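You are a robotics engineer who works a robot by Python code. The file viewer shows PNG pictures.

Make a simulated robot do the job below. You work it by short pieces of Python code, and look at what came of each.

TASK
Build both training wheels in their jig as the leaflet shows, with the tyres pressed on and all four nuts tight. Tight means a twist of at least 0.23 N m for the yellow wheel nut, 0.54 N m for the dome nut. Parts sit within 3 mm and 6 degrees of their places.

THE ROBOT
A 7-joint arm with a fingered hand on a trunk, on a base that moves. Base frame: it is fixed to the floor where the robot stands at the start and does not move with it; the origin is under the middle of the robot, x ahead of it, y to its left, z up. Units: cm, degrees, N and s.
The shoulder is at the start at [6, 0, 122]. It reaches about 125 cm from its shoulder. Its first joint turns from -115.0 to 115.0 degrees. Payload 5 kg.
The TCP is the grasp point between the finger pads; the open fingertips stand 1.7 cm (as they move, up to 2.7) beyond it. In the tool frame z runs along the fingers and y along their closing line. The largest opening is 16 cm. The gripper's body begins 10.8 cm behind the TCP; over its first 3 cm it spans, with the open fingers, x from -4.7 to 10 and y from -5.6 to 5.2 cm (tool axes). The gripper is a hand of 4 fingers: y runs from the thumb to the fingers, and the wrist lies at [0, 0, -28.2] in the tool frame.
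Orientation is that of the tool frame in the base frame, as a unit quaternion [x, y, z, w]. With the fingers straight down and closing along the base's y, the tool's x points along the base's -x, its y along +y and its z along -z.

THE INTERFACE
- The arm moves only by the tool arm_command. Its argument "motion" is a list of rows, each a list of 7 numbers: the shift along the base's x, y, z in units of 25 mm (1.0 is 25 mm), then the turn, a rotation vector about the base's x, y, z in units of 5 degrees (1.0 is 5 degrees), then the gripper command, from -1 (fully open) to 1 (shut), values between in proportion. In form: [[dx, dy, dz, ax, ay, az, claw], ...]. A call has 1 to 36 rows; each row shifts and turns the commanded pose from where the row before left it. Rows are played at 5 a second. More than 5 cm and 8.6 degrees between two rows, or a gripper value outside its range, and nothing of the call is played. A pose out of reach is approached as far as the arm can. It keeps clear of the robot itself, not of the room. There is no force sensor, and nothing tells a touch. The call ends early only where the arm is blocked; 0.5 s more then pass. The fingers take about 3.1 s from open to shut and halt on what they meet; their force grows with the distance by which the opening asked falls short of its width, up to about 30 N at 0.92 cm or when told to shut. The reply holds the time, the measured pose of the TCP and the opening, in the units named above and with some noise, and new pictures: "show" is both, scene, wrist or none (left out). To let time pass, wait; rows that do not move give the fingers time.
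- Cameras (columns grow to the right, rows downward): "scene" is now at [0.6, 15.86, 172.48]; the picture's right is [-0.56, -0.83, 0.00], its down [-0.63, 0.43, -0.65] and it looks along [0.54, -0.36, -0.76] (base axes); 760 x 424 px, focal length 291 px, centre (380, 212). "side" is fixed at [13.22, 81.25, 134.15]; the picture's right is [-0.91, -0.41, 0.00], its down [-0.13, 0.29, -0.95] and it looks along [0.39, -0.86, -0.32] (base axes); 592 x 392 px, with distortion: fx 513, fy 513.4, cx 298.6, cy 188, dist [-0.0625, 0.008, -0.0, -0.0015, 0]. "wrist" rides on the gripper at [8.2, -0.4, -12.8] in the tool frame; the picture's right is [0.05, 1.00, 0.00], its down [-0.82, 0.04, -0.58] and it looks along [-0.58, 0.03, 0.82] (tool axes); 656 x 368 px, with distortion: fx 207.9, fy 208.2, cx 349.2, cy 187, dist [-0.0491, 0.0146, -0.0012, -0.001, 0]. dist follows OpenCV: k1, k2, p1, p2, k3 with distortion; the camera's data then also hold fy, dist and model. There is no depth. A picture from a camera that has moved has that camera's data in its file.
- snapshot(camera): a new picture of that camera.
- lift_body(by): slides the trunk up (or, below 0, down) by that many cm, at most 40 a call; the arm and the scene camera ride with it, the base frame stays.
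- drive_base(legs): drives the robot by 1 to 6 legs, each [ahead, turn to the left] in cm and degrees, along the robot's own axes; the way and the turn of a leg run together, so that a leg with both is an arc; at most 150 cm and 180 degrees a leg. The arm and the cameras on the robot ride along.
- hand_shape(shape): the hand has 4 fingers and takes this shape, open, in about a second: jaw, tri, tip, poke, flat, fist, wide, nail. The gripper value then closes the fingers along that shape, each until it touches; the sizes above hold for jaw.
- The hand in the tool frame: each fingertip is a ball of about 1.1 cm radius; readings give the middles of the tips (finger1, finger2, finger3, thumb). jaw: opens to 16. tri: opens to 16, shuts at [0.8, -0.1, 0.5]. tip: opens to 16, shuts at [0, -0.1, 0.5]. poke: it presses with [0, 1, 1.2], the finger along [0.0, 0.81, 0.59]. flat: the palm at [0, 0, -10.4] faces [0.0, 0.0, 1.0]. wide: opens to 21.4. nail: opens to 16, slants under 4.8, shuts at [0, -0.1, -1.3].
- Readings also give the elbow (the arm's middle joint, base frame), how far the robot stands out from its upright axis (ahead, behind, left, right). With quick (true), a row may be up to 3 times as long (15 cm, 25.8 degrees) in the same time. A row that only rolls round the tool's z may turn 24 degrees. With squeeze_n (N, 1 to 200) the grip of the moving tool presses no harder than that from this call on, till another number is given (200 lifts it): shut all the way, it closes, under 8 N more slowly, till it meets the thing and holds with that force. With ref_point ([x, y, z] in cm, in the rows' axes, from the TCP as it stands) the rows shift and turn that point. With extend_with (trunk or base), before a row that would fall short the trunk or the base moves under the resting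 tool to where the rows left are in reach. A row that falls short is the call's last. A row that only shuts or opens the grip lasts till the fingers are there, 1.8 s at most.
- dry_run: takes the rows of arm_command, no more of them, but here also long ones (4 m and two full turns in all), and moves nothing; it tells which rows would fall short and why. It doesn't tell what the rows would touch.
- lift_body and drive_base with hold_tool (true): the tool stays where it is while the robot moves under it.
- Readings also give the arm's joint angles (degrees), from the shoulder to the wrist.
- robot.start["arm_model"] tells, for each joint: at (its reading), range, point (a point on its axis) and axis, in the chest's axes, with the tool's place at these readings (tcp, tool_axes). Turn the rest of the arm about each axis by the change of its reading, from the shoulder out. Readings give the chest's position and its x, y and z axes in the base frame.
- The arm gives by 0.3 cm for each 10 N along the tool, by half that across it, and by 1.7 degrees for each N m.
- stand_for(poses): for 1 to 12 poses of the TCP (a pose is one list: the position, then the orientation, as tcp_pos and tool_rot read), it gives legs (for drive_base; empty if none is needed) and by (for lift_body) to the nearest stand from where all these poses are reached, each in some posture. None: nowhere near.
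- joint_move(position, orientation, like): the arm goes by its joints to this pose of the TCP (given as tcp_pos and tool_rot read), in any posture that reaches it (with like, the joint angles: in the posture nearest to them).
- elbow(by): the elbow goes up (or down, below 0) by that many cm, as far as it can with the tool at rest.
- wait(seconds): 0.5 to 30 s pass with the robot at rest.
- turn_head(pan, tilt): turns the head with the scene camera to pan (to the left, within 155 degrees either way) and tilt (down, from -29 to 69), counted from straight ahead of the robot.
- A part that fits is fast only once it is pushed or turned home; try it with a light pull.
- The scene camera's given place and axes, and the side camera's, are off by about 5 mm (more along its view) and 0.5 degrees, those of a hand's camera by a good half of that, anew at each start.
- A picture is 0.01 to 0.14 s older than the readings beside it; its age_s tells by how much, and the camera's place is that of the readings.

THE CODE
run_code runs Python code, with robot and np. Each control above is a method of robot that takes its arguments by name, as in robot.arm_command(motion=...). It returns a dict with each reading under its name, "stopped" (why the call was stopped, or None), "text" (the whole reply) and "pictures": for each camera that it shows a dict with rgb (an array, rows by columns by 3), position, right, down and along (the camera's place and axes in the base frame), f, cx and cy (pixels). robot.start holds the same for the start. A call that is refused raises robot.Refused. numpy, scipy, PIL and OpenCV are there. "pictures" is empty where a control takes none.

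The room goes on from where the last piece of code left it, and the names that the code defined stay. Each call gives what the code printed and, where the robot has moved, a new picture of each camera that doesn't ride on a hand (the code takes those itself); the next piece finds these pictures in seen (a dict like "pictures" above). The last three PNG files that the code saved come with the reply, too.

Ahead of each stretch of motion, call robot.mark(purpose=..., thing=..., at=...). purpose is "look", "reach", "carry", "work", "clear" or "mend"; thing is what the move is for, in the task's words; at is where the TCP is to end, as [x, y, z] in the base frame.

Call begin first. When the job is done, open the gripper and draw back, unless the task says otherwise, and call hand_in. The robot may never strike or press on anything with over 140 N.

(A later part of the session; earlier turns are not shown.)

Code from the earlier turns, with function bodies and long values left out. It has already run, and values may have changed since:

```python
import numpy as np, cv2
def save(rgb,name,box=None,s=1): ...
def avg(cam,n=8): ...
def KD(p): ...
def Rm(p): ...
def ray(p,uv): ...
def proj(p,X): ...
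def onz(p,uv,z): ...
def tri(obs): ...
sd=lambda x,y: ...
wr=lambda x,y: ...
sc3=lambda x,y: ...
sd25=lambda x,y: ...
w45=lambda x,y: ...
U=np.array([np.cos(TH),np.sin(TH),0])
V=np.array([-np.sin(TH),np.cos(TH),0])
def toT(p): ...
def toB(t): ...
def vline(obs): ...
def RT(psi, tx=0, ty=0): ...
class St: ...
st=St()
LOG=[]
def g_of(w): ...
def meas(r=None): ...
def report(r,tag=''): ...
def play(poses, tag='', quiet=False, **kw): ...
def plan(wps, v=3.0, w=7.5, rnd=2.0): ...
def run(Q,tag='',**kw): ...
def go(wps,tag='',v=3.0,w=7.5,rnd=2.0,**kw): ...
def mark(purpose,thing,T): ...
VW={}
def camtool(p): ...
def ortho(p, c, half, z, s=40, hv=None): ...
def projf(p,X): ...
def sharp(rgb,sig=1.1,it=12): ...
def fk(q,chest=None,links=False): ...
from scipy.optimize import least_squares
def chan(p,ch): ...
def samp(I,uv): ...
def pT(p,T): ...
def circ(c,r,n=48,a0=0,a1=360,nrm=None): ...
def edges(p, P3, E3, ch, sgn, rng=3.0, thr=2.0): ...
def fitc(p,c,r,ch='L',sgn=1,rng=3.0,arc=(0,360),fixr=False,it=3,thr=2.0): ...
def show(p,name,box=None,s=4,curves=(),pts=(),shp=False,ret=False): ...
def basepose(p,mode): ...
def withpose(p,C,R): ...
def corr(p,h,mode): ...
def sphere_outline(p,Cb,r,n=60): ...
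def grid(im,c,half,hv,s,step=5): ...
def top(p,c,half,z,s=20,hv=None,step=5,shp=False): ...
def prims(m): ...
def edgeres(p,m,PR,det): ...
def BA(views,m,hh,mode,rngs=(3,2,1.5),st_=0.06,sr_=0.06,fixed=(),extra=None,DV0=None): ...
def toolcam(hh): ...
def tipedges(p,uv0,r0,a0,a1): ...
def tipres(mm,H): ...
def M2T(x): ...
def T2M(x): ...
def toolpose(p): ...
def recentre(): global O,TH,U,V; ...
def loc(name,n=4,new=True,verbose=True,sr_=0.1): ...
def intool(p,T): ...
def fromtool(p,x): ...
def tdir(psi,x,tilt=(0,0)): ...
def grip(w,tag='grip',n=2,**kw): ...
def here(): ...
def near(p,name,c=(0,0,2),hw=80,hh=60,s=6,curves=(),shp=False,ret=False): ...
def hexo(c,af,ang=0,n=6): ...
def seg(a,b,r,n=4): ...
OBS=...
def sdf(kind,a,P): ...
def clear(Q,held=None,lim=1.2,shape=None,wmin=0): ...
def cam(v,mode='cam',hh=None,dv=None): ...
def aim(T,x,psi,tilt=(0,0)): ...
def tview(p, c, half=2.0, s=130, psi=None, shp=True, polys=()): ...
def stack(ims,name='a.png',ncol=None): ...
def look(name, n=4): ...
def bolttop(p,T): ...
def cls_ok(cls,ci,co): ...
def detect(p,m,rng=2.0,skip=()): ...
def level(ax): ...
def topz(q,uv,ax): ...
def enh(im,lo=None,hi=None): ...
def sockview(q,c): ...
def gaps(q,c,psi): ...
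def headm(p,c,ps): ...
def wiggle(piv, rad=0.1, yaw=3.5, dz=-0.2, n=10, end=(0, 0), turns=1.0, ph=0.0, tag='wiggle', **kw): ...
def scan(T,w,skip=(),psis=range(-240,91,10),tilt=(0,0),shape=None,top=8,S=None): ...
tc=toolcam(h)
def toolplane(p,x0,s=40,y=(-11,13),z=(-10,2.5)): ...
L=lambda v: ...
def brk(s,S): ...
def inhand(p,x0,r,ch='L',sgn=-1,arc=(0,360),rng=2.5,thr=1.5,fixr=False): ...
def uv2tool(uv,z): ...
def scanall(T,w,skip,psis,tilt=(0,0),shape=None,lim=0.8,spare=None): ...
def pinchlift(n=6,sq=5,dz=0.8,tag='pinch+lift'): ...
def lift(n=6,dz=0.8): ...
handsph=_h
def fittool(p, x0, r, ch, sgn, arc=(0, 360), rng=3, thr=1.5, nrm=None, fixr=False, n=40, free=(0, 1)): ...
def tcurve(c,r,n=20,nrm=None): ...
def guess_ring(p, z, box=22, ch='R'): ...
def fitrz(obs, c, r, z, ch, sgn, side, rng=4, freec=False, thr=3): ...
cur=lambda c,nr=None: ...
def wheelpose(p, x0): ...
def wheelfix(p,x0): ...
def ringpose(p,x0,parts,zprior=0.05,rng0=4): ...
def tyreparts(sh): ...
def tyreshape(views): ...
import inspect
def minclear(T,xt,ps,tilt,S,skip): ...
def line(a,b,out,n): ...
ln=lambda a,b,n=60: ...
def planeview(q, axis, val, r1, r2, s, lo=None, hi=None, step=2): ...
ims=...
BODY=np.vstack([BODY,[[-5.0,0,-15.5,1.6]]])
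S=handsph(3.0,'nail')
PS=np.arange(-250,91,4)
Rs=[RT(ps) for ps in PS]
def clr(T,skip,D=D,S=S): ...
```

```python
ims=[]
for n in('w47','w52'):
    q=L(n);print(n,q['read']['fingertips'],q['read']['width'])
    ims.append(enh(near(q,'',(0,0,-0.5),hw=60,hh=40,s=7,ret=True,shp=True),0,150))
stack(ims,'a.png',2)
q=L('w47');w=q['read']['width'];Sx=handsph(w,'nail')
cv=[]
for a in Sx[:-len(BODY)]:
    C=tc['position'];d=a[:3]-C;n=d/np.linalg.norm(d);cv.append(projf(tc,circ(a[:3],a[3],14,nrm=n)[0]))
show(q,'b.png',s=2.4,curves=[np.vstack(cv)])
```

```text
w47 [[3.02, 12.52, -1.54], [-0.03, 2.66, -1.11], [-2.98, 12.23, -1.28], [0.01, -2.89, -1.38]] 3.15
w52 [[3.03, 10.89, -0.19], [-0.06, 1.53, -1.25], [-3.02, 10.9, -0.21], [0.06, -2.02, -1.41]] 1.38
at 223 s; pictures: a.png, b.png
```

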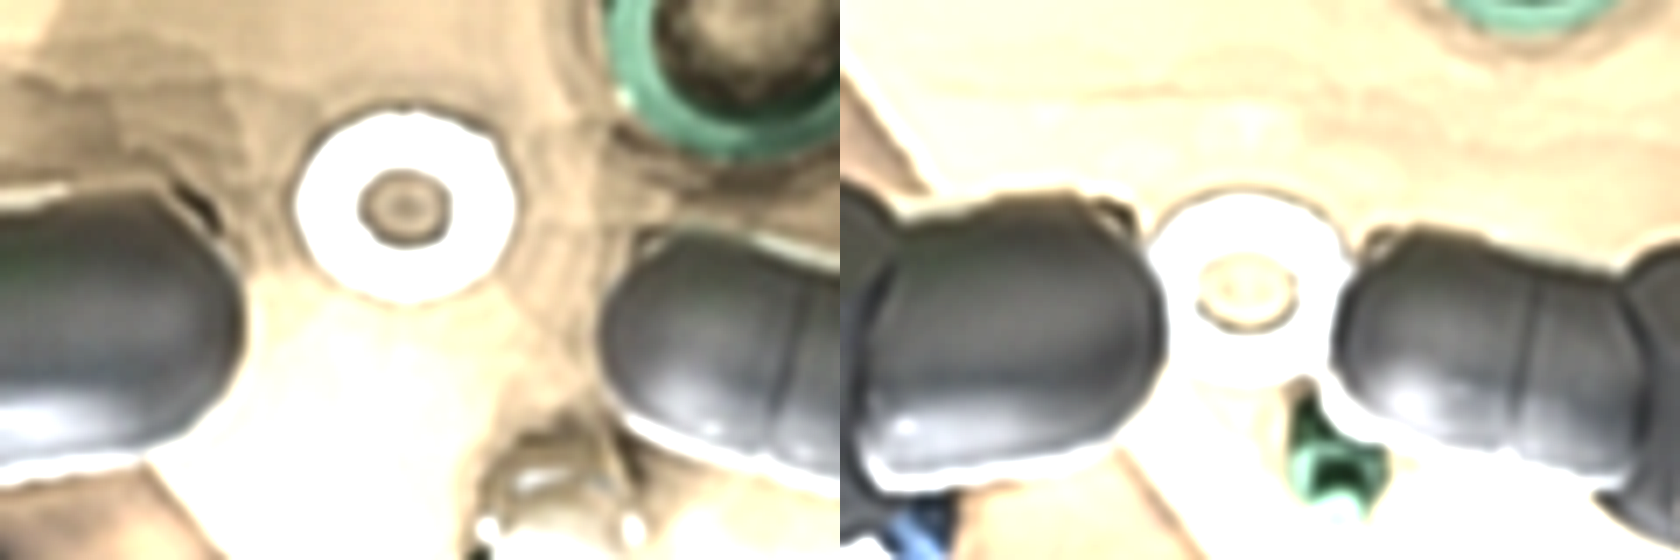

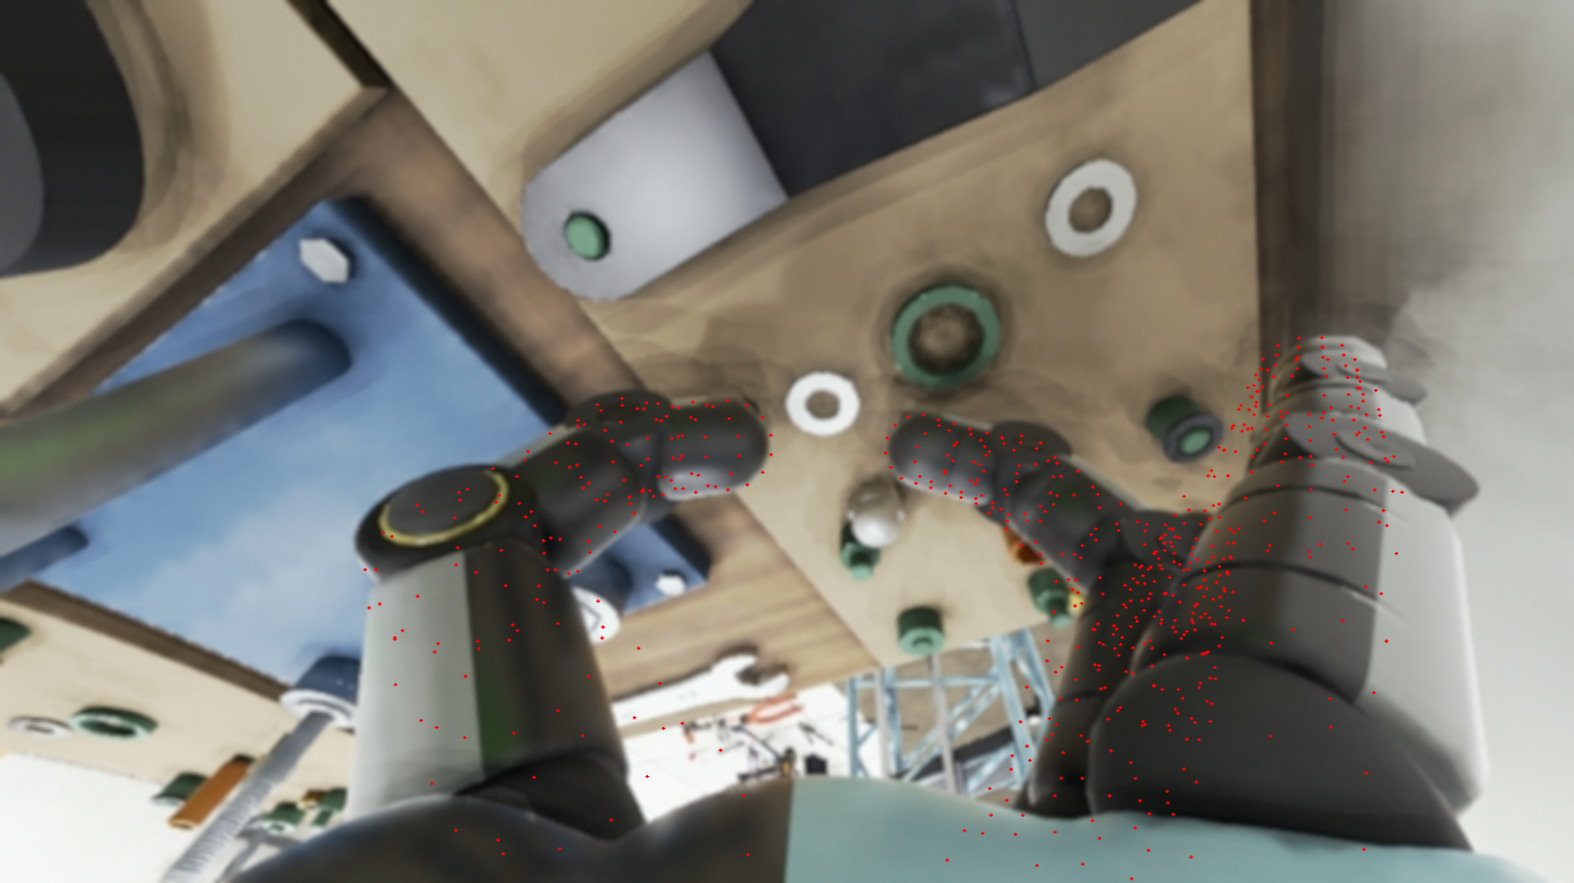

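```python
def brkout(c0,ang,z0,d1,d2,L_,H,w=1.5,e0=1.5,e1=1.5,n=8):
    # top-face outline; c0: round hole, ang: heading (deg from +u to +v), d1,d2: bends, L_: far end, H: rise
    a=np.radians(ang);ax=np.array([np.cos(a),np.sin(a),0]);sd_=np.array([-np.sin(a),np.cos(a),0]);zf=lambda s:z0+H*np.clip((s-d1)/(d2-d1),0,1)
    P=[(s,t) for s in np.arange(0,L_-w,0.5) for t in(-w,w)]+[(d,t) for d in(d1,d2) for t in np.linspace(-w,w,7)]
    P+=[(-e0*np.cos(b),w*np.sin(b)) for b in np.linspace(-np.pi/2,np.pi/2,11)]+[(L_-w+w*np.cos(b),w*np.sin(b)) for b in np.linspace(-np.pi/2,np.pi/2,11)]
    return np.array([np.r_[c0,0]+ax*s+sd_*t+[0,0,zf(s)] for s,t in P])
B=brkout([9.72,-17.8],-90,82.75,3.6,8.3,14.4,4.0)
ims=[]
for n in('w47','w49','w59','w109','w105','w3'):
    q=L(n);uv=pT(q,B);lo=np.clip(uv.min(0)-10,0,None);hi=np.minimum(uv.max(0)+10,[656,368]);s=min(800/(hi[0]-lo[0]),520/(hi[1]-lo[1]))
    ims.append(show(dict(q,rgb=255*(np.clip(q['rgb'],0,255)/255)**0.65),'',(*lo,*hi),s=s,curves=[B],ret=True))
stack(ims,'a.png',2)
```

```text
at 223 s; pictures: a.png
```

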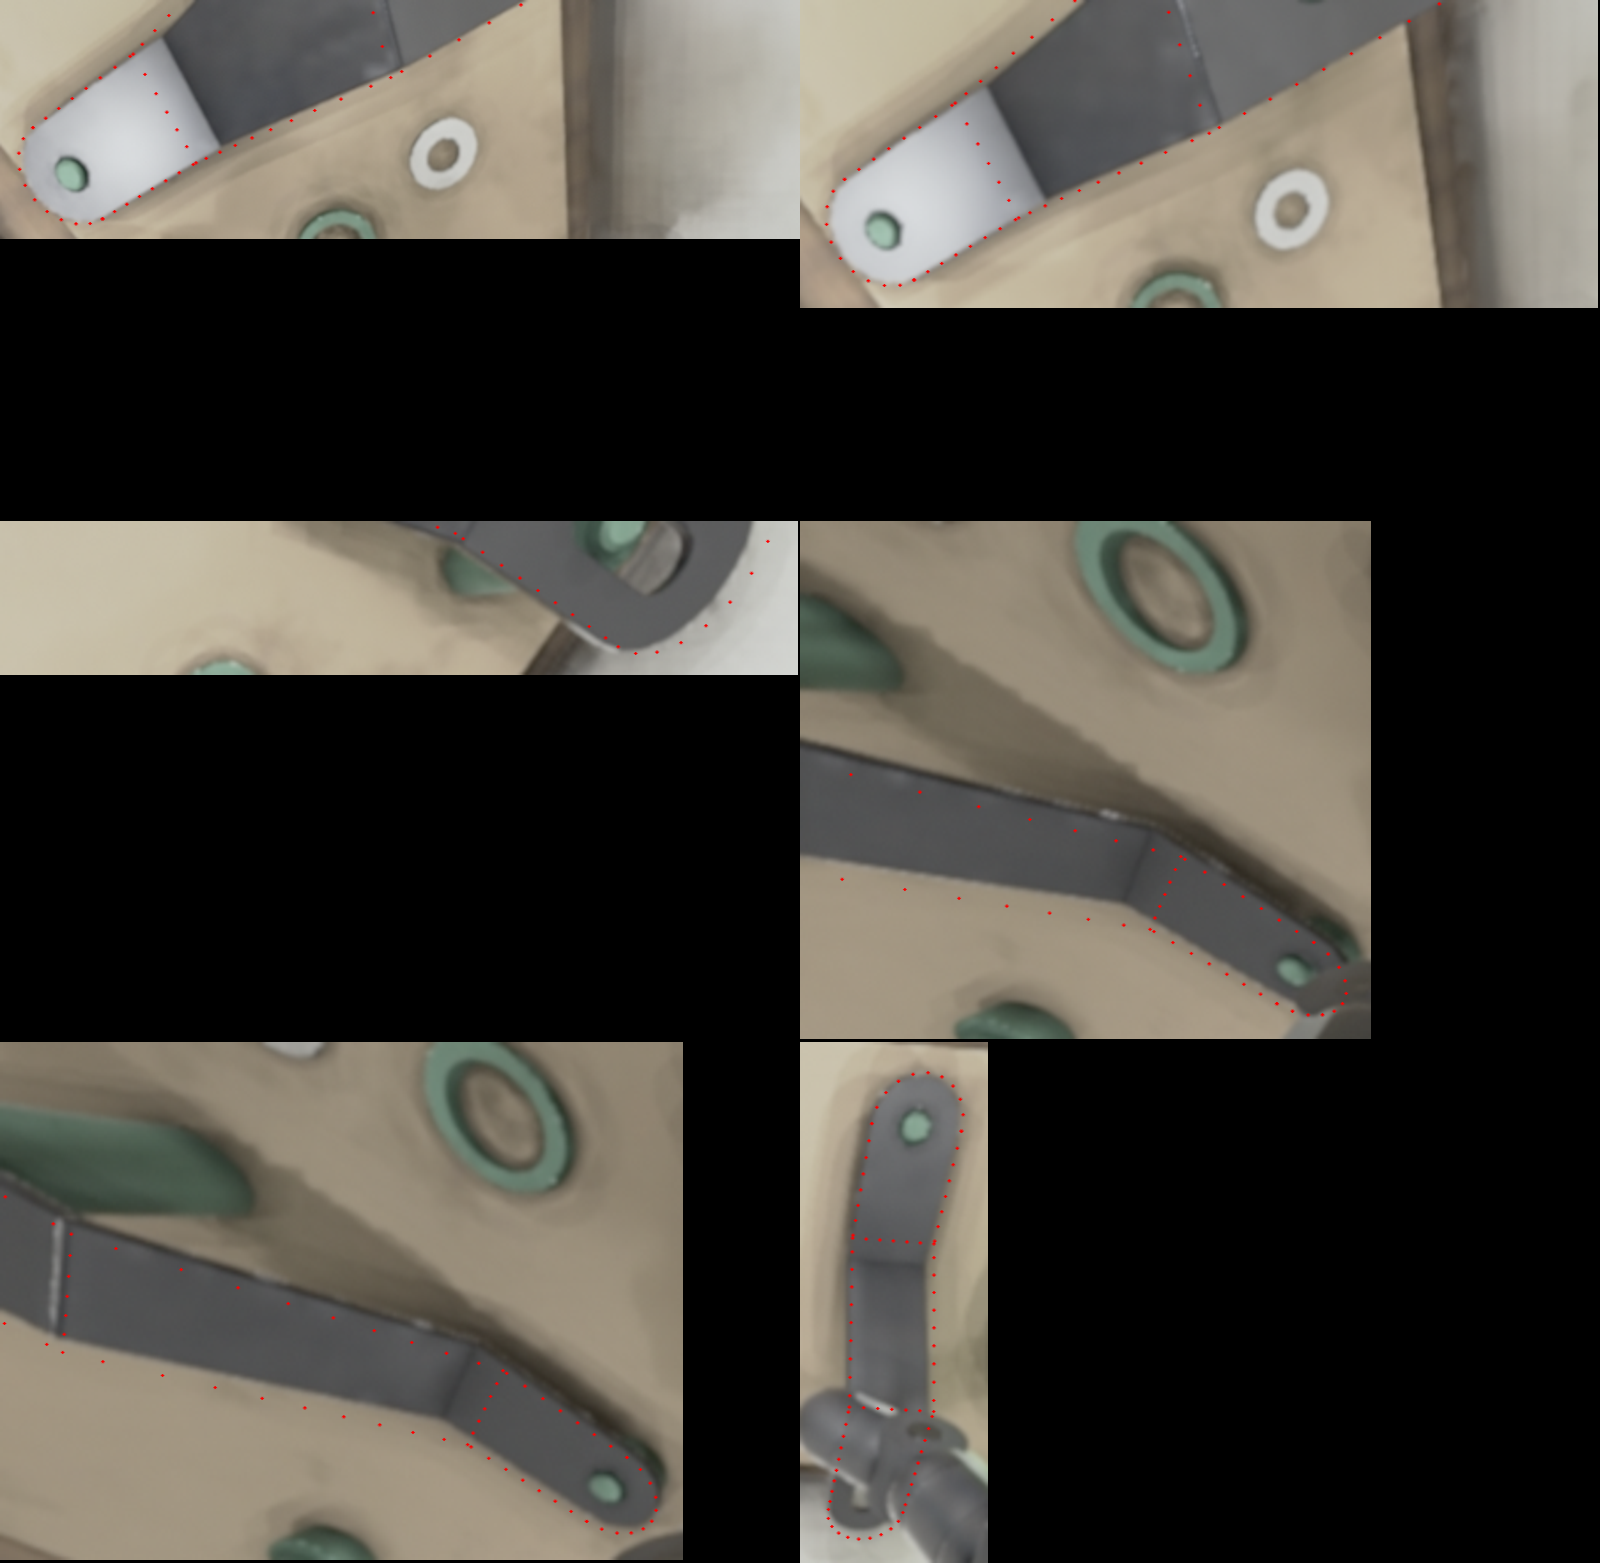

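```python
def brkedges(y):
    u0,v0,ang,z0,d1,d2,L_,H,w=y
    a=np.radians(ang);ax=np.array([np.cos(a),np.sin(a),0]);sd_=np.array([-np.sin(a),np.cos(a),0]);zf=lambda s:z0+H*np.clip((s-d1)/(d2-d1),0,1)
    P=[];N=[];K=[]
    for t in(-1,1):
        for s in np.r_[np.linspace(0,d1,8),np.linspace(d1,d2,10)[1:-1],np.linspace(d2,L_-w,8)]: P.append((s,t*w));N.append((0,t));K.append(0)
    for b in np.linspace(-1.4,1.4,9):
        P.append((-w*np.cos(b),w*np.sin(b)));N.append((-np.cos(b),np.sin(b)));K.append(0)
        P.append((L_-w+w*np.cos(b),w*np.sin(b)));N.append((np.cos(b),np.sin(b)));K.append(0)
    for d in(d1,d2):
        for t in np.linspace(-0.8,0.8,6): P.append((d,t*w));N.append((1,0));K.append(1)
    P3=np.array([[u0,v0,0]+ax*s+sd_*t+[0,0,zf(s)] for s,t in P]);N3=np.array([ax*a_+sd_*b_ for a_,b_ in N]);return P3,N3,np.array(K)
def brkfit(views,y,th=0.3):
    y=np.array(y,float)
    for rng in(5,3,2):
        Dd=[]
        for q in views:
            P3,N3,K=brkedges(y);C=toT(q['position']);facing=(((C-P3)*N3).sum(1)>0)&(K==0);dz=np.outer(facing,[0,0,-th])
            a=pT(q,P3+dz);b=pT(q,P3+dz+.02*N3);nn=(b-a)/np.linalg.norm(b-a,axis=1,keepdims=True)
            s=np.arange(-rng,rng+.01,.1);pr=samp(np.log(chan(q,'L')+15),a[:,None]+s[None,:,None]*nn[:,None]);d=np.abs(np.gradient(pr,s,axis=1));k=d.argmax(1)
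            ok=(k>0)&(k<len(s)-1)&(d.max(1)>0.03)&(a[:,0]>4)&(a[:,0]<650)&(a[:,1]>4)&(a[:,1]<362);Dd.append((q,dz,a+s[k][:,None]*nn,nn,ok))
        f=lambda z:np.concatenate([((pT(q,brkedges(z)[0]+dz)-m)*nn).sum(1)[ok] for q,dz,m,nn,ok in Dd])
        so=least_squares(f,y,loss='cauchy',f_scale=.4);y=so.x
    print(y.round(2),(abs(so.fun)<.6).sum(),len(so.fun));return y
vw=[L(n) for n in('w47','w49','w59','w109','w105','w3','w2','w85')]
BR={'R':brkfit(vw,[9.72,-17.8,-90,82.7,4.4,8.5,14.0,3.7,1.5])}
B=brkedges(BR['R'])[0];ims=[]
for n in('w47','w59','w105','w3'):
    q=L(n);uv=pT(q,B);lo=np.clip(uv.min(0)-10,0,None);hi=np.minimum(uv.max(0)+10,[656,368]);s=min(800/(hi[0]-lo[0]),520/(hi[1]-lo[1]))
    ims.append(show(dict(q,rgb=255*(np.clip(q['rgb'],0,255)/255)**0.65),'',(*lo,*hi),s=s,curves=[B],ret=True))
stack(ims,'a.png',2)
for k,v in VW.items():
    if 'cmd' in v and toT(v['cmd'][0])[1]>12: print(k,toT(v['cmd'][0]).round(1),end='; ')
```

```text
[  9.72 -17.79 -90.1   82.44   4.44   8.61  14.12   4.07   1.49] 248 341
w14 [ 2.9 24.4 90.5]; w15 [ 3.  24.3 86.5]; w16 [ 3.  24.3 86.5]; w17 [ 3.  24.3 90. ]; w38 [ 4.3 19.  90. ]; w39 [ 4.8 19.7 82. ]; w40 [ 4.9 19.7 80.9]; w41 [ 4.9 19.7 80.7]; w42 [ 4.9 19.7 80.7]; w43 [ 4.9 19.7 85.5]; w67 [-2.9 24.1 86.6]; w68 [-3.1 24.1 84.3]; w69 [-3.1 24.1 84.3]; w70 [-3.1 24.1 88.8]; w75 [20.5 24.1 87.6]; w76 [20.4 24.2 84.4]; w77 [20.4 24.2 88.9];
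at 223 s; pictures: a.png
```

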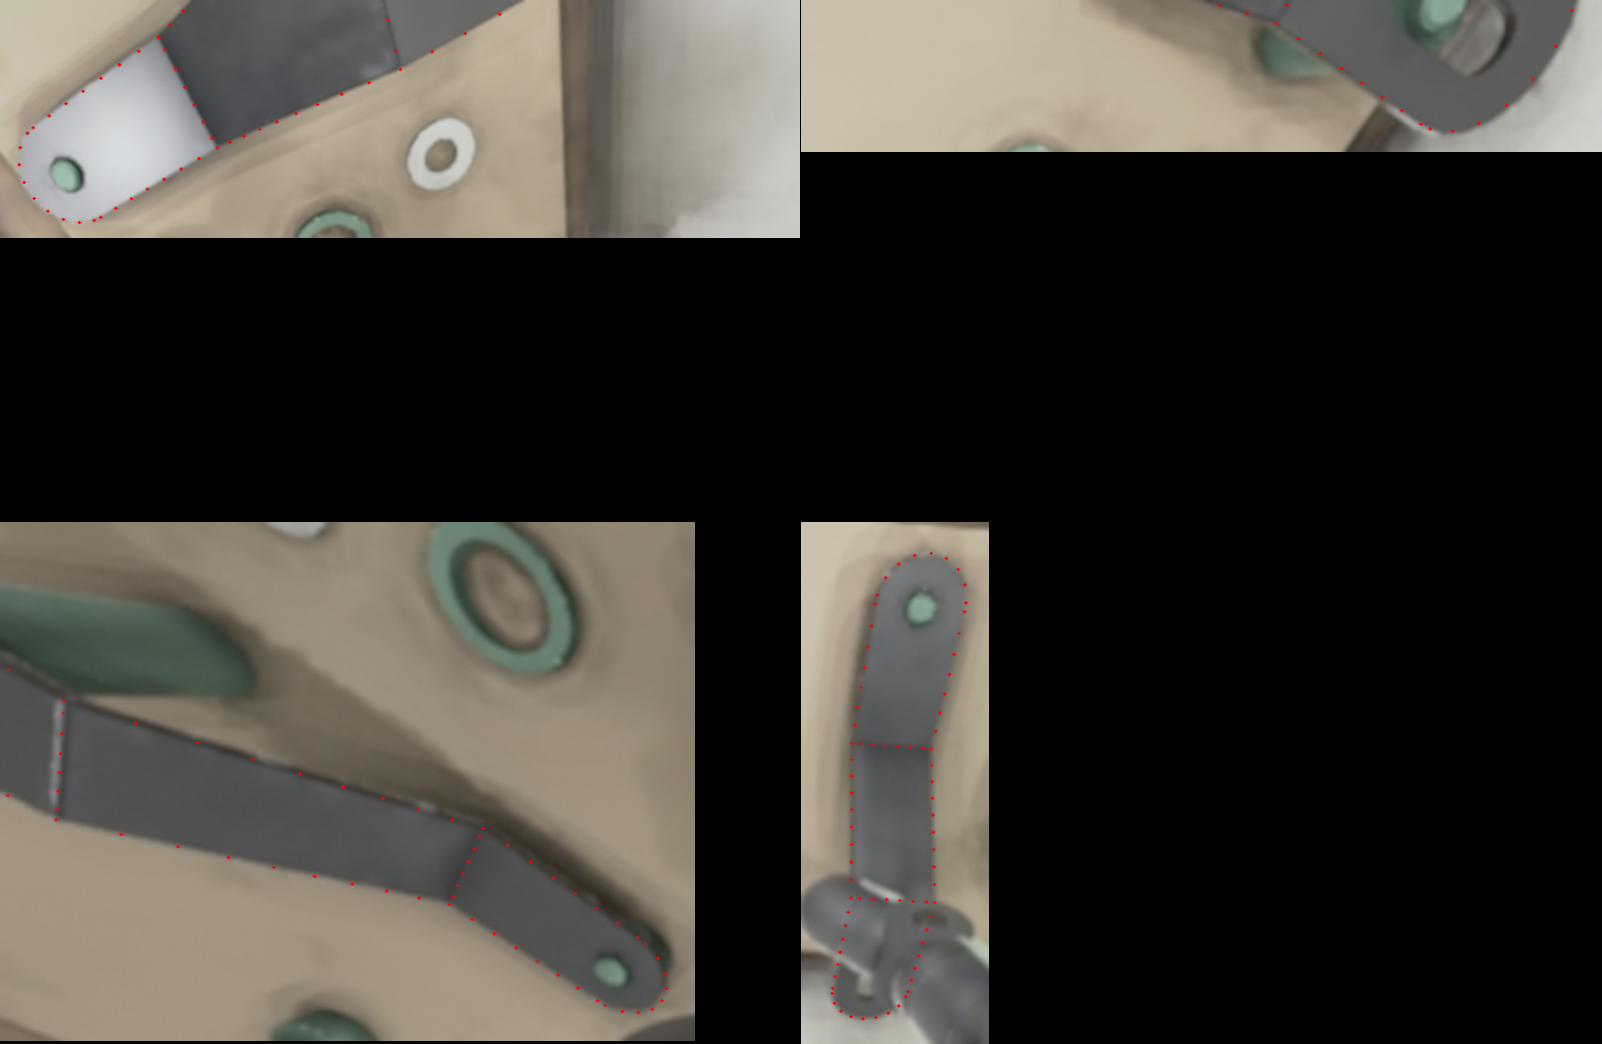

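```python
vw=[L(n) for n in('w14','w38','w39','w43','w67','w75','w77','w97')]
BR['L']=brkfit(vw,[9.72,17.79,90,82.44,4.44,8.61,14.12,4.07,1.49])
_sdf0=sdf if not hasattr(sdf,'ext') else _sdf0
def sdf(kind,a,P):
    if kind=='brk':
        u0,v0,ang,z0,d1,d2,L_,H,w=a;an=np.radians(ang);d=P-[u0,v0,z0-0.15];s=d[...,0]*np.cos(an)+d[...,1]*np.sin(an);t=np.abs(-d[...,0]*np.sin(an)+d[...,1]*np.cos(an));z=d[...,2]
        lo=np.hypot(np.maximum(np.where(s<0,np.hypot(s,t),t)-w,0),np.hypot(np.maximum(s-d1,0),z))
        hi=np.hypot(np.maximum(np.where(s>L_-w,np.hypot(s-L_+w,t),t)-w,0),np.hypot(np.maximum(d2-s,0),z-H))
        e=np.array([d2-d1,H]);Ln=np.linalg.norm(e);e=e/Ln;k=np.clip((s-d1)*e[0]+z*e[1],0,Ln);mid=np.hypot(np.maximum(t-w,0),np.hypot(s-d1-k*e[0],z-k*e[1]))
        return np.minimum(np.minimum(lo,hi),mid)-0.15
    return _sdf0(kind,a,P)
sdf.ext=1
for s_ in 'LR':
    for k in('brkHi','brkMid','brkLo','brkMd2'): OBS.pop(k+s_,None)
    OBS['brk'+s_]=('brk',BR[s_]);OBS['brkPin'+s_]=('cyl',[BR[s_][0],BR[s_][1],0.5,82.9]);OBS['brkLoPed'+s_]=('cyl',[BR[s_][0],BR[s_][1],1.1,82.1])
S=handsph(2.9,'nail');res=[]
for tx in(-2,0):
  for ty in(-5,0,5):
    PS=np.arange(-50,50,2);Dm=np.stack([np.stack([RT(ps,tx,ty).apply(S[:,:3]-[0,-0.2,-0.3])@a for a in(U,V,np.array([0,0,1.]))],-1) for ps in PS])
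    for u in np.arange(3.5,7,0.3):
      for v in np.arange(-28.6,-24,0.3):
        if np.hypot(u-3,v+24.2)<2.75: continue
        d,nm=clr(np.array([u,v,81.1]),('wR2','boardR'),Dm,S);m=d.min(1);j=m.argmax();o=np.argsort(d[j])[:4];res.append((round(m[j],2),round(u,1),round(v,1),PS[j],tx,ty,[(nm[i],round(float(d[j,i]),2)) for i in o]))
for r in sorted(res,reverse=True)[:12]:print(*r)
print();[print(*r) for r in sorted([r for r in res if r[4]==0 and r[5]==0],reverse=True)[:6]]
```

```text
[ 9.76 17.75 89.96 82.46  4.43  8.66 14.21  4.02  1.4 ] 224 361
0.53 5.0 -26.2 -22 -2 -5 [('brkR', 0.53), ('holdR', 0.54), ('wall', 0.55), ('jig', 0.67)]
0.42 5.3 -25.9 -16 -2 0 [('wall', 0.42), ('jig', 0.48), ('whlR', 0.48), ('brkR', 0.55)]
0.41 5.3 -26.2 -20 -2 -5 [('brkR', 0.41), ('wall', 0.44), ('jig', 0.62), ('holdR', 0.75)]
0.39 5.0 -26.2 -22 0 -5 [('brkR', 0.39), ('jig', 0.52), ('holdR', 0.53), ('wall', 0.73)]
0.39 4.7 -26.5 -26 -2 -5 [('holdR', 0.39), ('brkR', 0.45), ('wall', 0.48), ('jig', 1.1)]
0.38 4.7 -26.5 -26 0 -5 [('holdR', 0.38), ('brkR', 0.38), ('wall', 0.66), ('jig', 0.98)]
0.37 5.6 -26.2 -14 0 -5 [('wall', 0.37), ('jig', 0.4), ('brkR', 0.42), ('whlR', 0.48)]
0.37 5.3 -26.2 -18 0 -5 [('brkR', 0.37), ('jig', 0.43), ('wall', 0.54), ('holdR', 0.66)]
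0.36 5.6 -25.9 -14 -2 0 [('wall', 0.36), ('whlR', 0.37), ('brkR', 0.44), ('jig', 0.47)]
0.36 5.0 -26.2 -22 -2 0 [('wall', 0.36), ('brkR', 0.39), ('holdR', 0.61), ('jig', 0.83)]
0.36 5.0 -26.5 -24 -2 -5 [('brkR', 0.36), ('wall', 0.36), ('holdR', 0.6), ('jig', 1.02)]
0.35 5.3 -25.9 -20 -2 -5 [('jig', 0.35), ('brkR', 0.41), ('wall', 0.74), ('holdR', 0.8)]

0.3 5.3 -26.2 -18 0 0 [('brkR', 0.3), ('wall', 0.38), ('jig', 0.52), ('brkPinR', 0.72)]
0.27 5.0 -26.2 -22 0 0 [('brkR', 0.27), ('wall', 0.55), ('holdR', 0.6), ('jig', 0.61)]
0.25 5.6 -26.2 -14 0 0 [('wall', 0.25), ('brkR', 0.33), ('jig', 0.48), ('whlR', 0.55)]
0.25 4.4 -26.8 -28 0 0 [('wall', 0.25), ('brkR', 0.25), ('holdR', 0.25), ('brkLoPedR', 0.94)]
0.24 5.3 -25.9 -18 0 0 [('jig', 0.24), ('brkR', 0.3), ('wall', 0.68), ('holdR', 0.78)]
0.24 5.0 -26.5 -22 0 0 [('brkR', 0.24), ('wall', 0.25), ('holdR', 0.57), ('brkPinR', 0.81)]
at 223 s; pictures: none, as the robot has not moved
```

```python
A0=np.array([4.45,-28.58,82.28]);A1=np.array([5.05,-26.15,82.28]);res=[]
for w in(4,5,6,7,8,9):
  S=handsph(w,'jaw');xt=np.array([0,-w/2-1.25,0.4]);keep=np.linalg.norm(S[:,:3]-xt,axis=1)>1.0;S=S[keep]
  for tx in(0,-4,-8,4,8):
    PS=np.arange(-40,40,4);Dm=np.stack([np.stack([RT(ps,tx,0).apply(S[:,:3]-xt)@a for a in(U,V,np.array([0,0,1.]))],-1) for ps in PS])
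    ds=[clr(A,('wR2',),Dm,S) for A in(A0,(A0+A1)/2,A1)];nm=ds[0][1];d=np.min([a for a,b in ds],0);m=d.min(1);j=m.argmax();o=np.argsort(d[j])[:4]
    res.append((round(m[j],2),w,PS[j],tx,[(nm[i],round(float(d[j,i]),2)) for i in o]))
for r in sorted(res,reverse=True)[:10]:print(*r)
```

```text
0.46 6 8 -8 [('domeR', 0.46), ('brkR', 0.52), ('brkLoPedR', 1.1), ('wall', 1.13)]
0.42 5 12 -8 [('domeR', 0.42), ('wall', 0.76), ('brkR', 0.78), ('holdR', 0.97)]
0.36 7 4 -8 [('brkR', 0.36), ('domeR', 0.66), ('brkLoPedR', 0.92), ('whlR', 0.96)]
0.3 4 20 -8 [('wall', 0.3), ('domeR', 0.35), ('brkR', 0.47), ('holdR', 0.48)]
0.27 6 8 -4 [('domeR', 0.27), ('brkR', 0.28), ('boardR', 0.68), ('brkLoPedR', 0.86)]
0.23 9 -20 -8 [('brkR', 0.23), ('brkPinR', 0.24), ('brkLoPedR', 0.61), ('whlR', 1.27)]
0.2 5 12 -4 [('domeR', 0.2), ('boardR', 0.61), ('holdR', 0.62), ('brkR', 0.64)]
0.16 8 8 -8 [('domeR', 0.16), ('whlR', 0.32), ('brkR', 1.24), ('pegDR', 1.29)]
0.11 6 8 0 [('boardR', 0.11), ('domeR', 0.13), ('brkR', 0.25), ('brkLoPedR', 0.77)]
0.11 5 8 0 [('brkR', 0.11), ('boardR', 0.11), ('holdR', 0.44), ('domeR', 0.44)]
at 223 s; pictures: none, as the robot has not moved
```

```python
dd=np.array([0.6,2.4,0]);A0=np.array([4.45-0.15,-28.58-0.7,82.38]);A1=A0+dd;res=[]
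for w in(5,6,7,8,9,10):
  S=handsph(w,'jaw');xt=np.array([0,-w/2-1.25,0.4]);keep=np.linalg.norm(S[:,:3]-xt,axis=1)>1.0;S=S[keep]
  for tx in(-3,-5,-7,-9):
    PS=np.arange(-40,40,2);Dm=np.stack([np.stack([RT(ps,tx,0).apply(S[:,:3]-xt)@a for a in(U,V,np.array([0,0,1.]))],-1) for ps in PS])
    ds=[clr(A,('wR2',),Dm,S) for A in(A0,(A0+A1)/2,A1)];nm=ds[0][1];d=np.min([a for a,b in ds],0);m=d.min(1);j=m.argmax();o=np.argsort(d[j])[:4]
    res.append((round(m[j],2),w,PS[j],tx,[(nm[i],round(float(d[j,i]),2)) for i in o]))
for r in sorted(res,reverse=True)[:8]:print(*r)
_,w,ps,tx,_=sorted(res,reverse=True)[0]
st.off=np.array([0.05,-0.05,-0.08]);xt=np.array([0,-w/2-1.25,0.4]);tg=aim(A0,xt,ps,(tx,0));c=here();print(tg)
wps=[(c+[0,0,7.5],42,14),(np.array([2.5,-16,94.5]),25,10,(tx/2,0)),(tg+[0,0.8,7],ps,w,(tx,0)),(tg+[0,0.5,1.6],)]
Q=plan(wps);clear(Q,lim=2.5);print(len(Q))
```

```text
0.65 8 2 -9 [('brkR', 0.65), ('whlR', 0.83), ('wall', 0.92), ('domeR', 0.96)]
0.58 10 -18 -9 [('brkPinR', 0.58), ('brkR', 0.68), ('brkLoPedR', 1.06), ('whlR', 1.08)]
0.53 7 4 -9 [('brkR', 0.53), ('wall', 0.54), ('domeR', 0.69), ('brkLoPedR', 1.08)]
0.5 8 4 -7 [('domeR', 0.5), ('brkR', 0.63), ('whlR', 0.76), ('wall', 1.12)]
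0.43 8 4 -5 [('domeR', 0.43), ('brkR', 0.44), ('whlR', 0.65), ('brkLoPedR', 1.02)]
0.43 5 10 -5 [('holdR', 0.43), ('wall', 0.43), ('domeR', 0.53), ('brkR', 0.58)]
0.4 6 8 -7 [('domeR', 0.4), ('wall', 0.53), ('brkR', 0.62), ('boardR', 1.21)]
0.39 9 -34 -9 [('brkPinR', 0.39), ('brkR', 0.52), ('brkLoPedR', 0.89), ('wall', 1.32)]
[  4.07 -24.11  83.68]
  clear: {'jig': (2.44, '0%', [-3.0, 8.0, 1.0]), 'whlL': (1.75, '0%', [-3.0, 8.0, -0.0]), 'whlR': (0.62, '7%', [0.0, -8.0, 0.0]), 'wall': (1.47, '97%', [0.0, -7.0, -5.0]), 'brkR': (2.31, '97%', [-3.0, 5.0, 1.0]), 'boardR': (1.84, '97%', [0.0, -5.0, 0.0]), 'wR2': (1.64, '97%', [0.0, -5.0, 0.0]), 'domeR': (2.14, '97%', [3.0, 5.0, 1.0])}
13
at 223 s; pictures: none, as the robot has not moved
```

```python
mark('reach','right washer',tg)
run(Q,'reach')
p=loc('w110');r=st.last;print(r['fingertips'])
f=fitc(p,[4.45,-28.58,81.2],1.07,'L',-1,rng=2);print(f and (f['c'],f['r'],f['n']))
print('thumb',fromtool(p,r['fingertips'][3]))
show(p,'a.png',s=2.4,curves=[circ([4.45,-28.58,81.2],1.07,16)[0],ln([-12,-34.6,80.4],[30,-34.6,80.4])])
```

```text
reach t 225.8 T [  4.13 -23.61  85.1 ] err [ 0.06  0.   -0.18] rot [0.03 0.02 0.26] w 8.04 j7 -101.3 
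 loc w110 n 115 med 0.12 dv [-0.07  0.07 -0.1   0.02  0.    0.  ] sd [0.03 0.02 0.02] tool [  4.21 -23.6   85.17] off [ 0.14  0.01 -0.1 ] roff [ 0.06 -0.06  0.35]
[[2.95, 5.05, 0.65], [-0.07, 4.97, 0.69], [-3.05, 4.97, 0.7], [-0.03, -5.28, 0.35]]
None
thumb [  4.45 -28.75  84.  ]
at 226 s; pictures: scene, side, a.png
```

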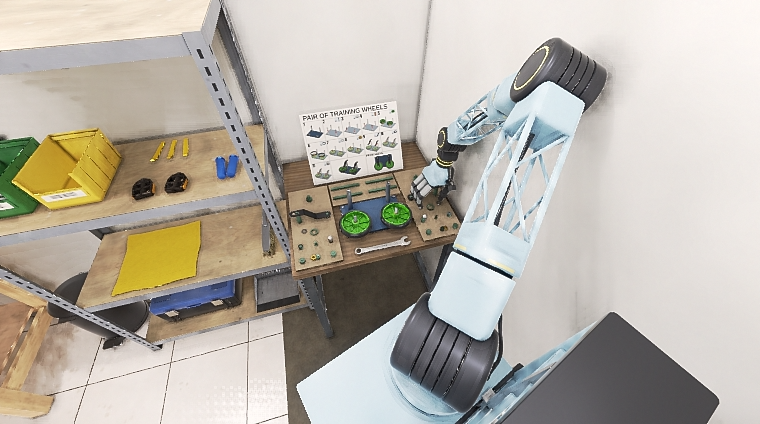

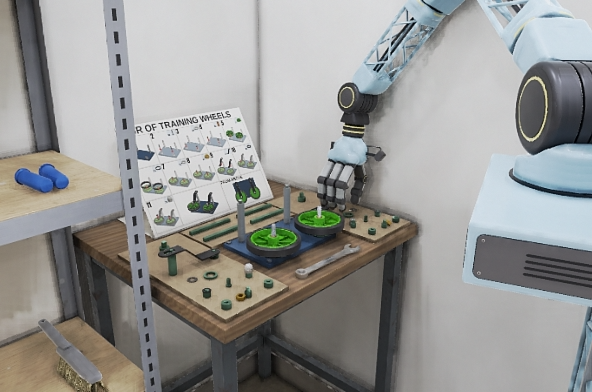

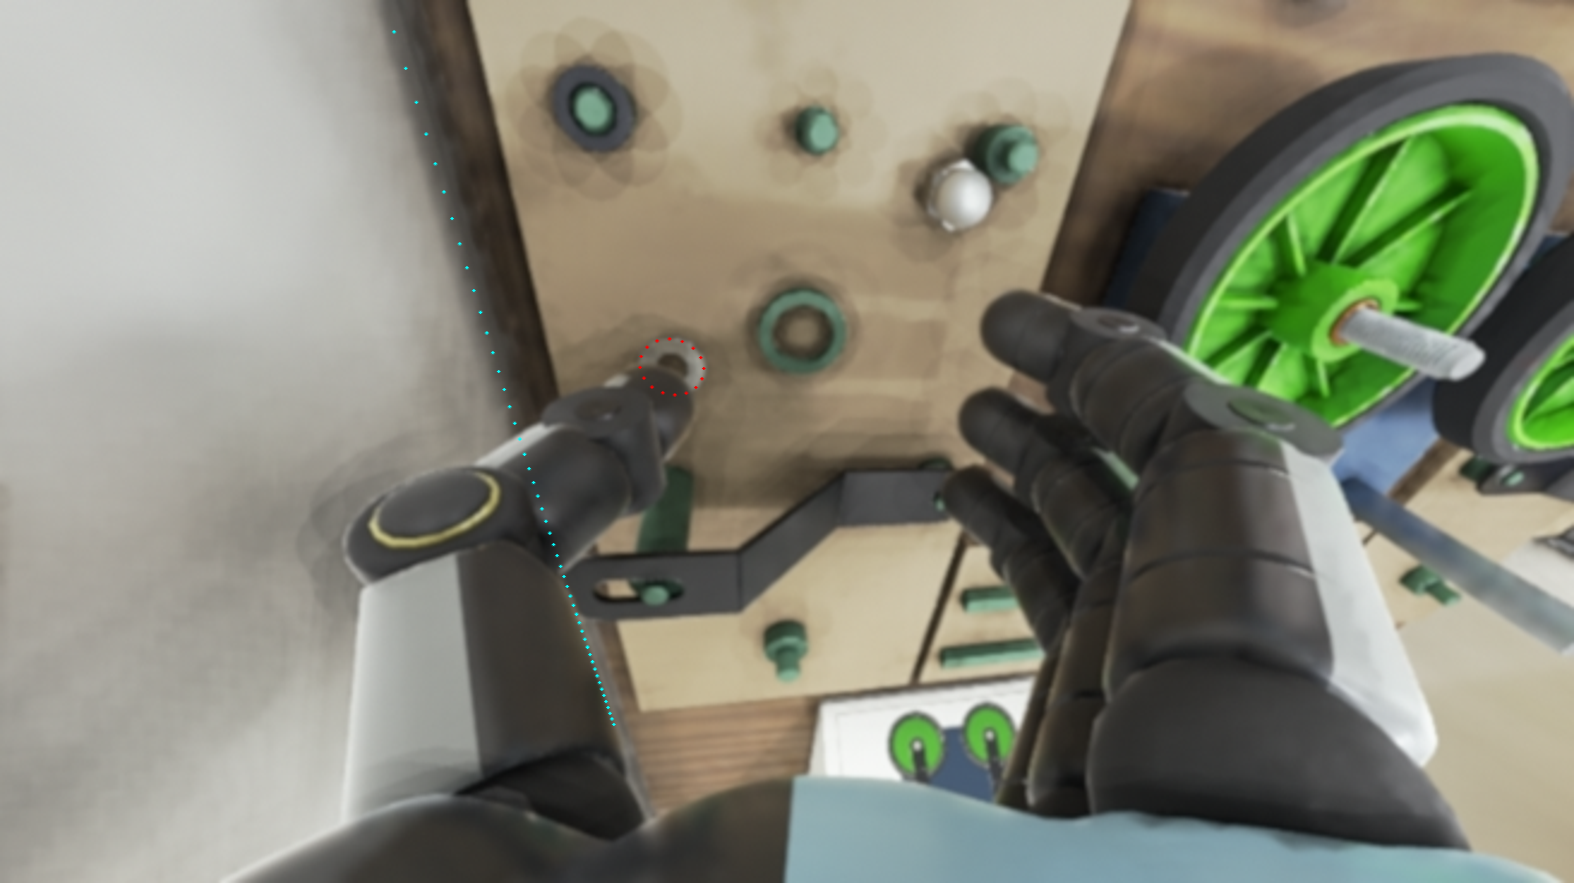

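```python
print(toT(np.array(st.last['elbow'])),toT(np.array([6,0,122.])),st.last['joint angles'])
E=[(l[0],toT(l[1]).round(1),toT(np.array(l[4]['elbow'])).round(1)) for l in LOG if 'elbow' in l[4]]
for e in sorted(E,key=lambda e:e[2][1])[:8]:print(e)
sc=avg('scene',6);el=np.array(st.last['elbow']);d=el-sc['position'];d/=np.linalg.norm(d)
n=np.array([d@U,d@V,d[2]])
show(sc,'a.png',(470,10,660,150),s=6,curves=[circ(toT(el),7,24,nrm=n)[0],circ(toT(el),0.2,4,nrm=n)[0],np.array([toT(el)+[0,-k,0] for k in range(0,13)])])
```

```text
[-26.95 -26.8  147.11] [-57.71   3.89 122.  ] [66.0, 55.5, 28.5, 96.7, -24.8, 39.1, -101.3]
('reach', array([  4.1, -23.6,  85.3]), array([-26.9, -26.8, 147.1]))
('down', array([ 20.1, -23.7,  84.7]), array([-17.4, -20.1, 139.4]))
('grip', array([ 20.1, -23.7,  84.7]), array([-17.2, -20.1, 139.6]))
('reach', array([ 20.5, -23.8,  87.6]), array([-17.4, -19.9, 140.9]))
('lift', array([ 20.1, -23.7,  89.2]), array([-18.7, -19.8, 142.2]))
('carry', array([-0.3, -8. , 88.3]), array([-25.5, -16.9, 154.5]))
('grip', array([-0.5, -8.2, 85.4]), array([-23.7, -16.9, 152.3]))
('set', array([-0.5, -8.2, 85.4]), array([-24. , -16.8, 152.6]))
at 226 s; pictures: a.png
```

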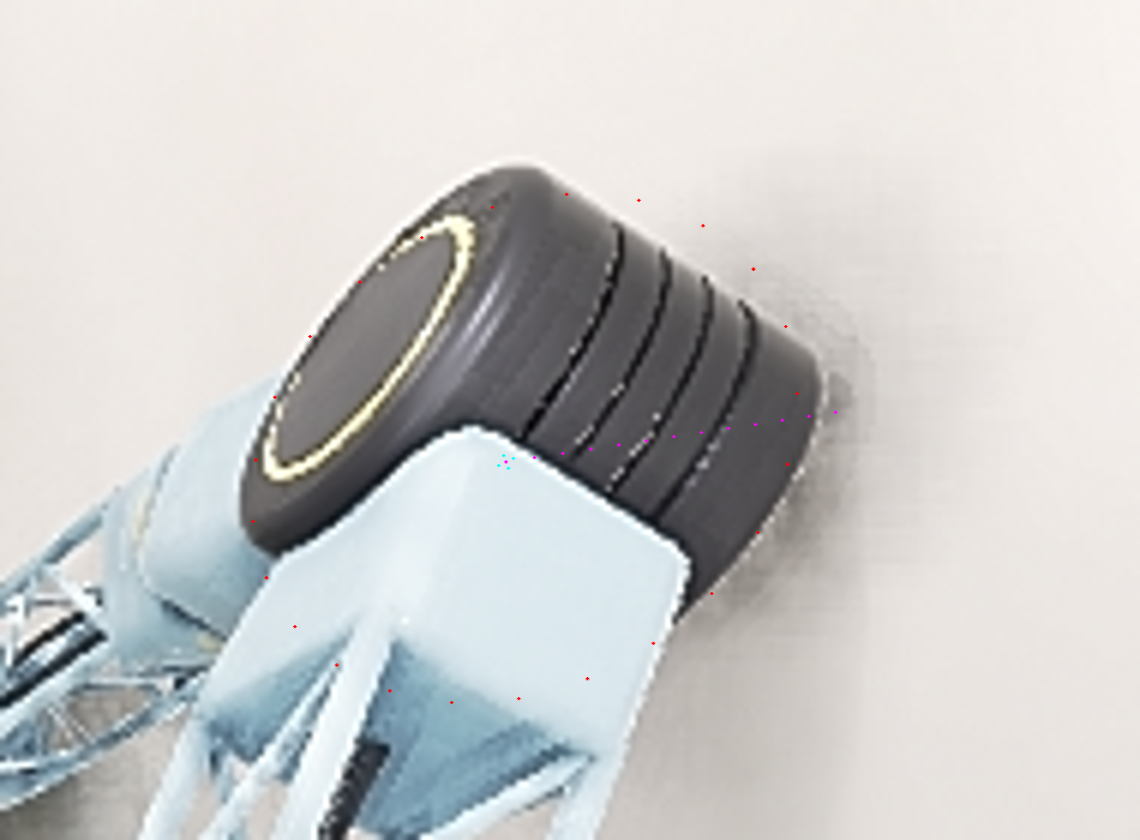

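```python
mark('reach','right washer',tg)
r=robot.elbow(by=3);report(r,'elbow');print(toT(np.array(r['elbow'])),r['joint angles']);print(r['text'][:300])
p=loc('w111');print('thumb',fromtool(p,r['fingertips'][3]))
```

```text
elbow t 227.4 T [  4.09 -23.62  85.07] err [ 0.02 -0.01 -0.21] rot [ 0.06 -0.1   0.36] w 8.0 j7 -123.5 
[-22.15 -17.96 149.73] [50.9, 51.6, 7.0, 96.8, 4.1, 36.5, -123.5]
t: 227.4
tcp_pos: [55.86, -45.71, 85.07]
tool_rot: [0.14, 0.987, 0.078, 0.012]
width: 8.0
shape: jaw
fingertips: [[3.05, 5.08, 0.56], [-0.07, 4.97, 0.69], [-3.02, 4.94, 0.61], [-0.03, -5.28, 0.35]]
joint angles: [50.9, 51.6, 7.0, 96.8, 4.1, 36.5, -123.5]
elbow: [32.77, -32.01, 149.73]
trunk travel l
 loc w111 n 114 med 0.09 dv [-0.08  0.06 -0.1   0.02 -0.01 -0.  ] sd [0.03 0.02 0.02] tool [  4.18 -23.63  85.15] off [ 0.11 -0.02 -0.12] roff [ 0.07 -0.11  0.31]
thumb [  4.42 -28.78  83.98]
at 227 s; pictures: scene, side
```

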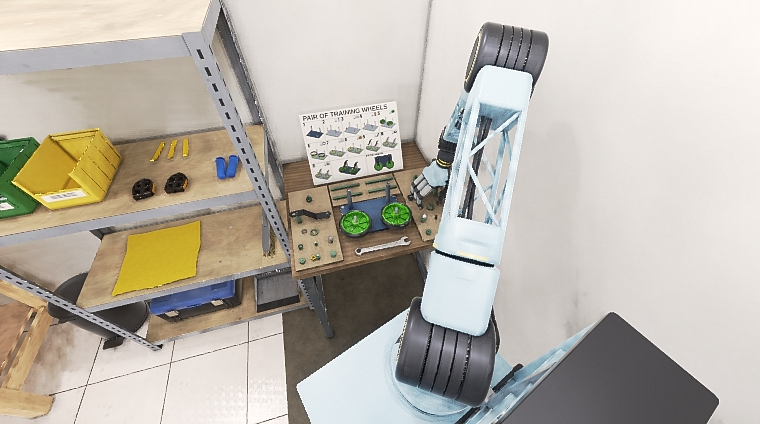

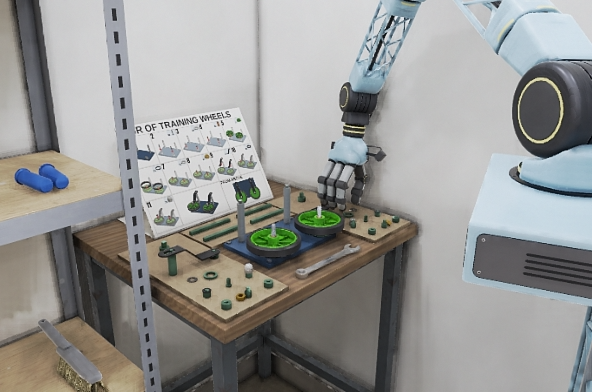

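```python
_rep0=report if not hasattr(report,'ext') else _rep0
def report(r,tag=''):
    _rep0(r,tag);e=toT(np.array(r['elbow']))
    if e[1]<-19 or e[1]>20: print('  ELBOW',e)
report.ext=1
xt=np.array(r['fingertips'][3]);tg=aim(A0+[0,0,-0.2],xt,st.psi,st.tilt)
mark('work','right washer',tg+dd)
go([(tg+[0,0,0.5],),(tg,)],'down',v=0.6)
p=loc('w112');print('thumb',fromtool(p,st.last['fingertips'][3]))
if st.off[2]>-0.06:
    c=here();run(np.array([np.r_[c+dd*t,st.psi,st.tilt,st.g] for t in(0.08,0.22,0.4,0.58,0.76,0.9,1.0)]),'slide')
    p=loc('w113');print('thumb',fromtool(p,st.last['fingertips'][3]))
    nm=('w112','w113')
else: nm=('w112',)
stack([near(L(n),'',(0,-4,1),hw=60,hh=45,s=7,ret=True,curves=[circ([4.45,-28.58,81.2],1.07,16)[0],circ([5.05,-26.18,81.2],1.07,16)[0]]) for n in nm],'a.png')
```

```text
down t 228.9 T [  4.1  -24.26  83.46] err [ 0.12 -0.15 -0.01] rot [-0.19 -0.03  0.37] w 8.01 j7 -123.6 
 loc w112 n 124 med 0.12 dv [-0.01  0.06 -0.12  0.01 -0.02  0.03] sd [0.03 0.01 0.02] tool [  4.22 -24.3   83.56] off [ 0.23 -0.19  0.09] roff [-0.21 -0.14  0.33]
thumb [  4.46 -29.46  82.41]
slide t 230.8 T [  4.52 -21.88  83.54] err [-0.06 -0.18  0.07] rot [-0.41 -0.07  0.37] w 7.92 j7 -121.7 
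 loc w113 n 112 med 0.12 dv [-0.02  0.04  0.06 -0.01 -0.09  0.02] sd [0.02 0.02 0.01] tool [  4.69 -21.86  83.51] off [ 0.1  -0.15  0.04] roff [-0.41 -0.13  0.32]
thumb [  4.86 -26.93  82.37]
at 231 s; pictures: scene, side, a.png
```

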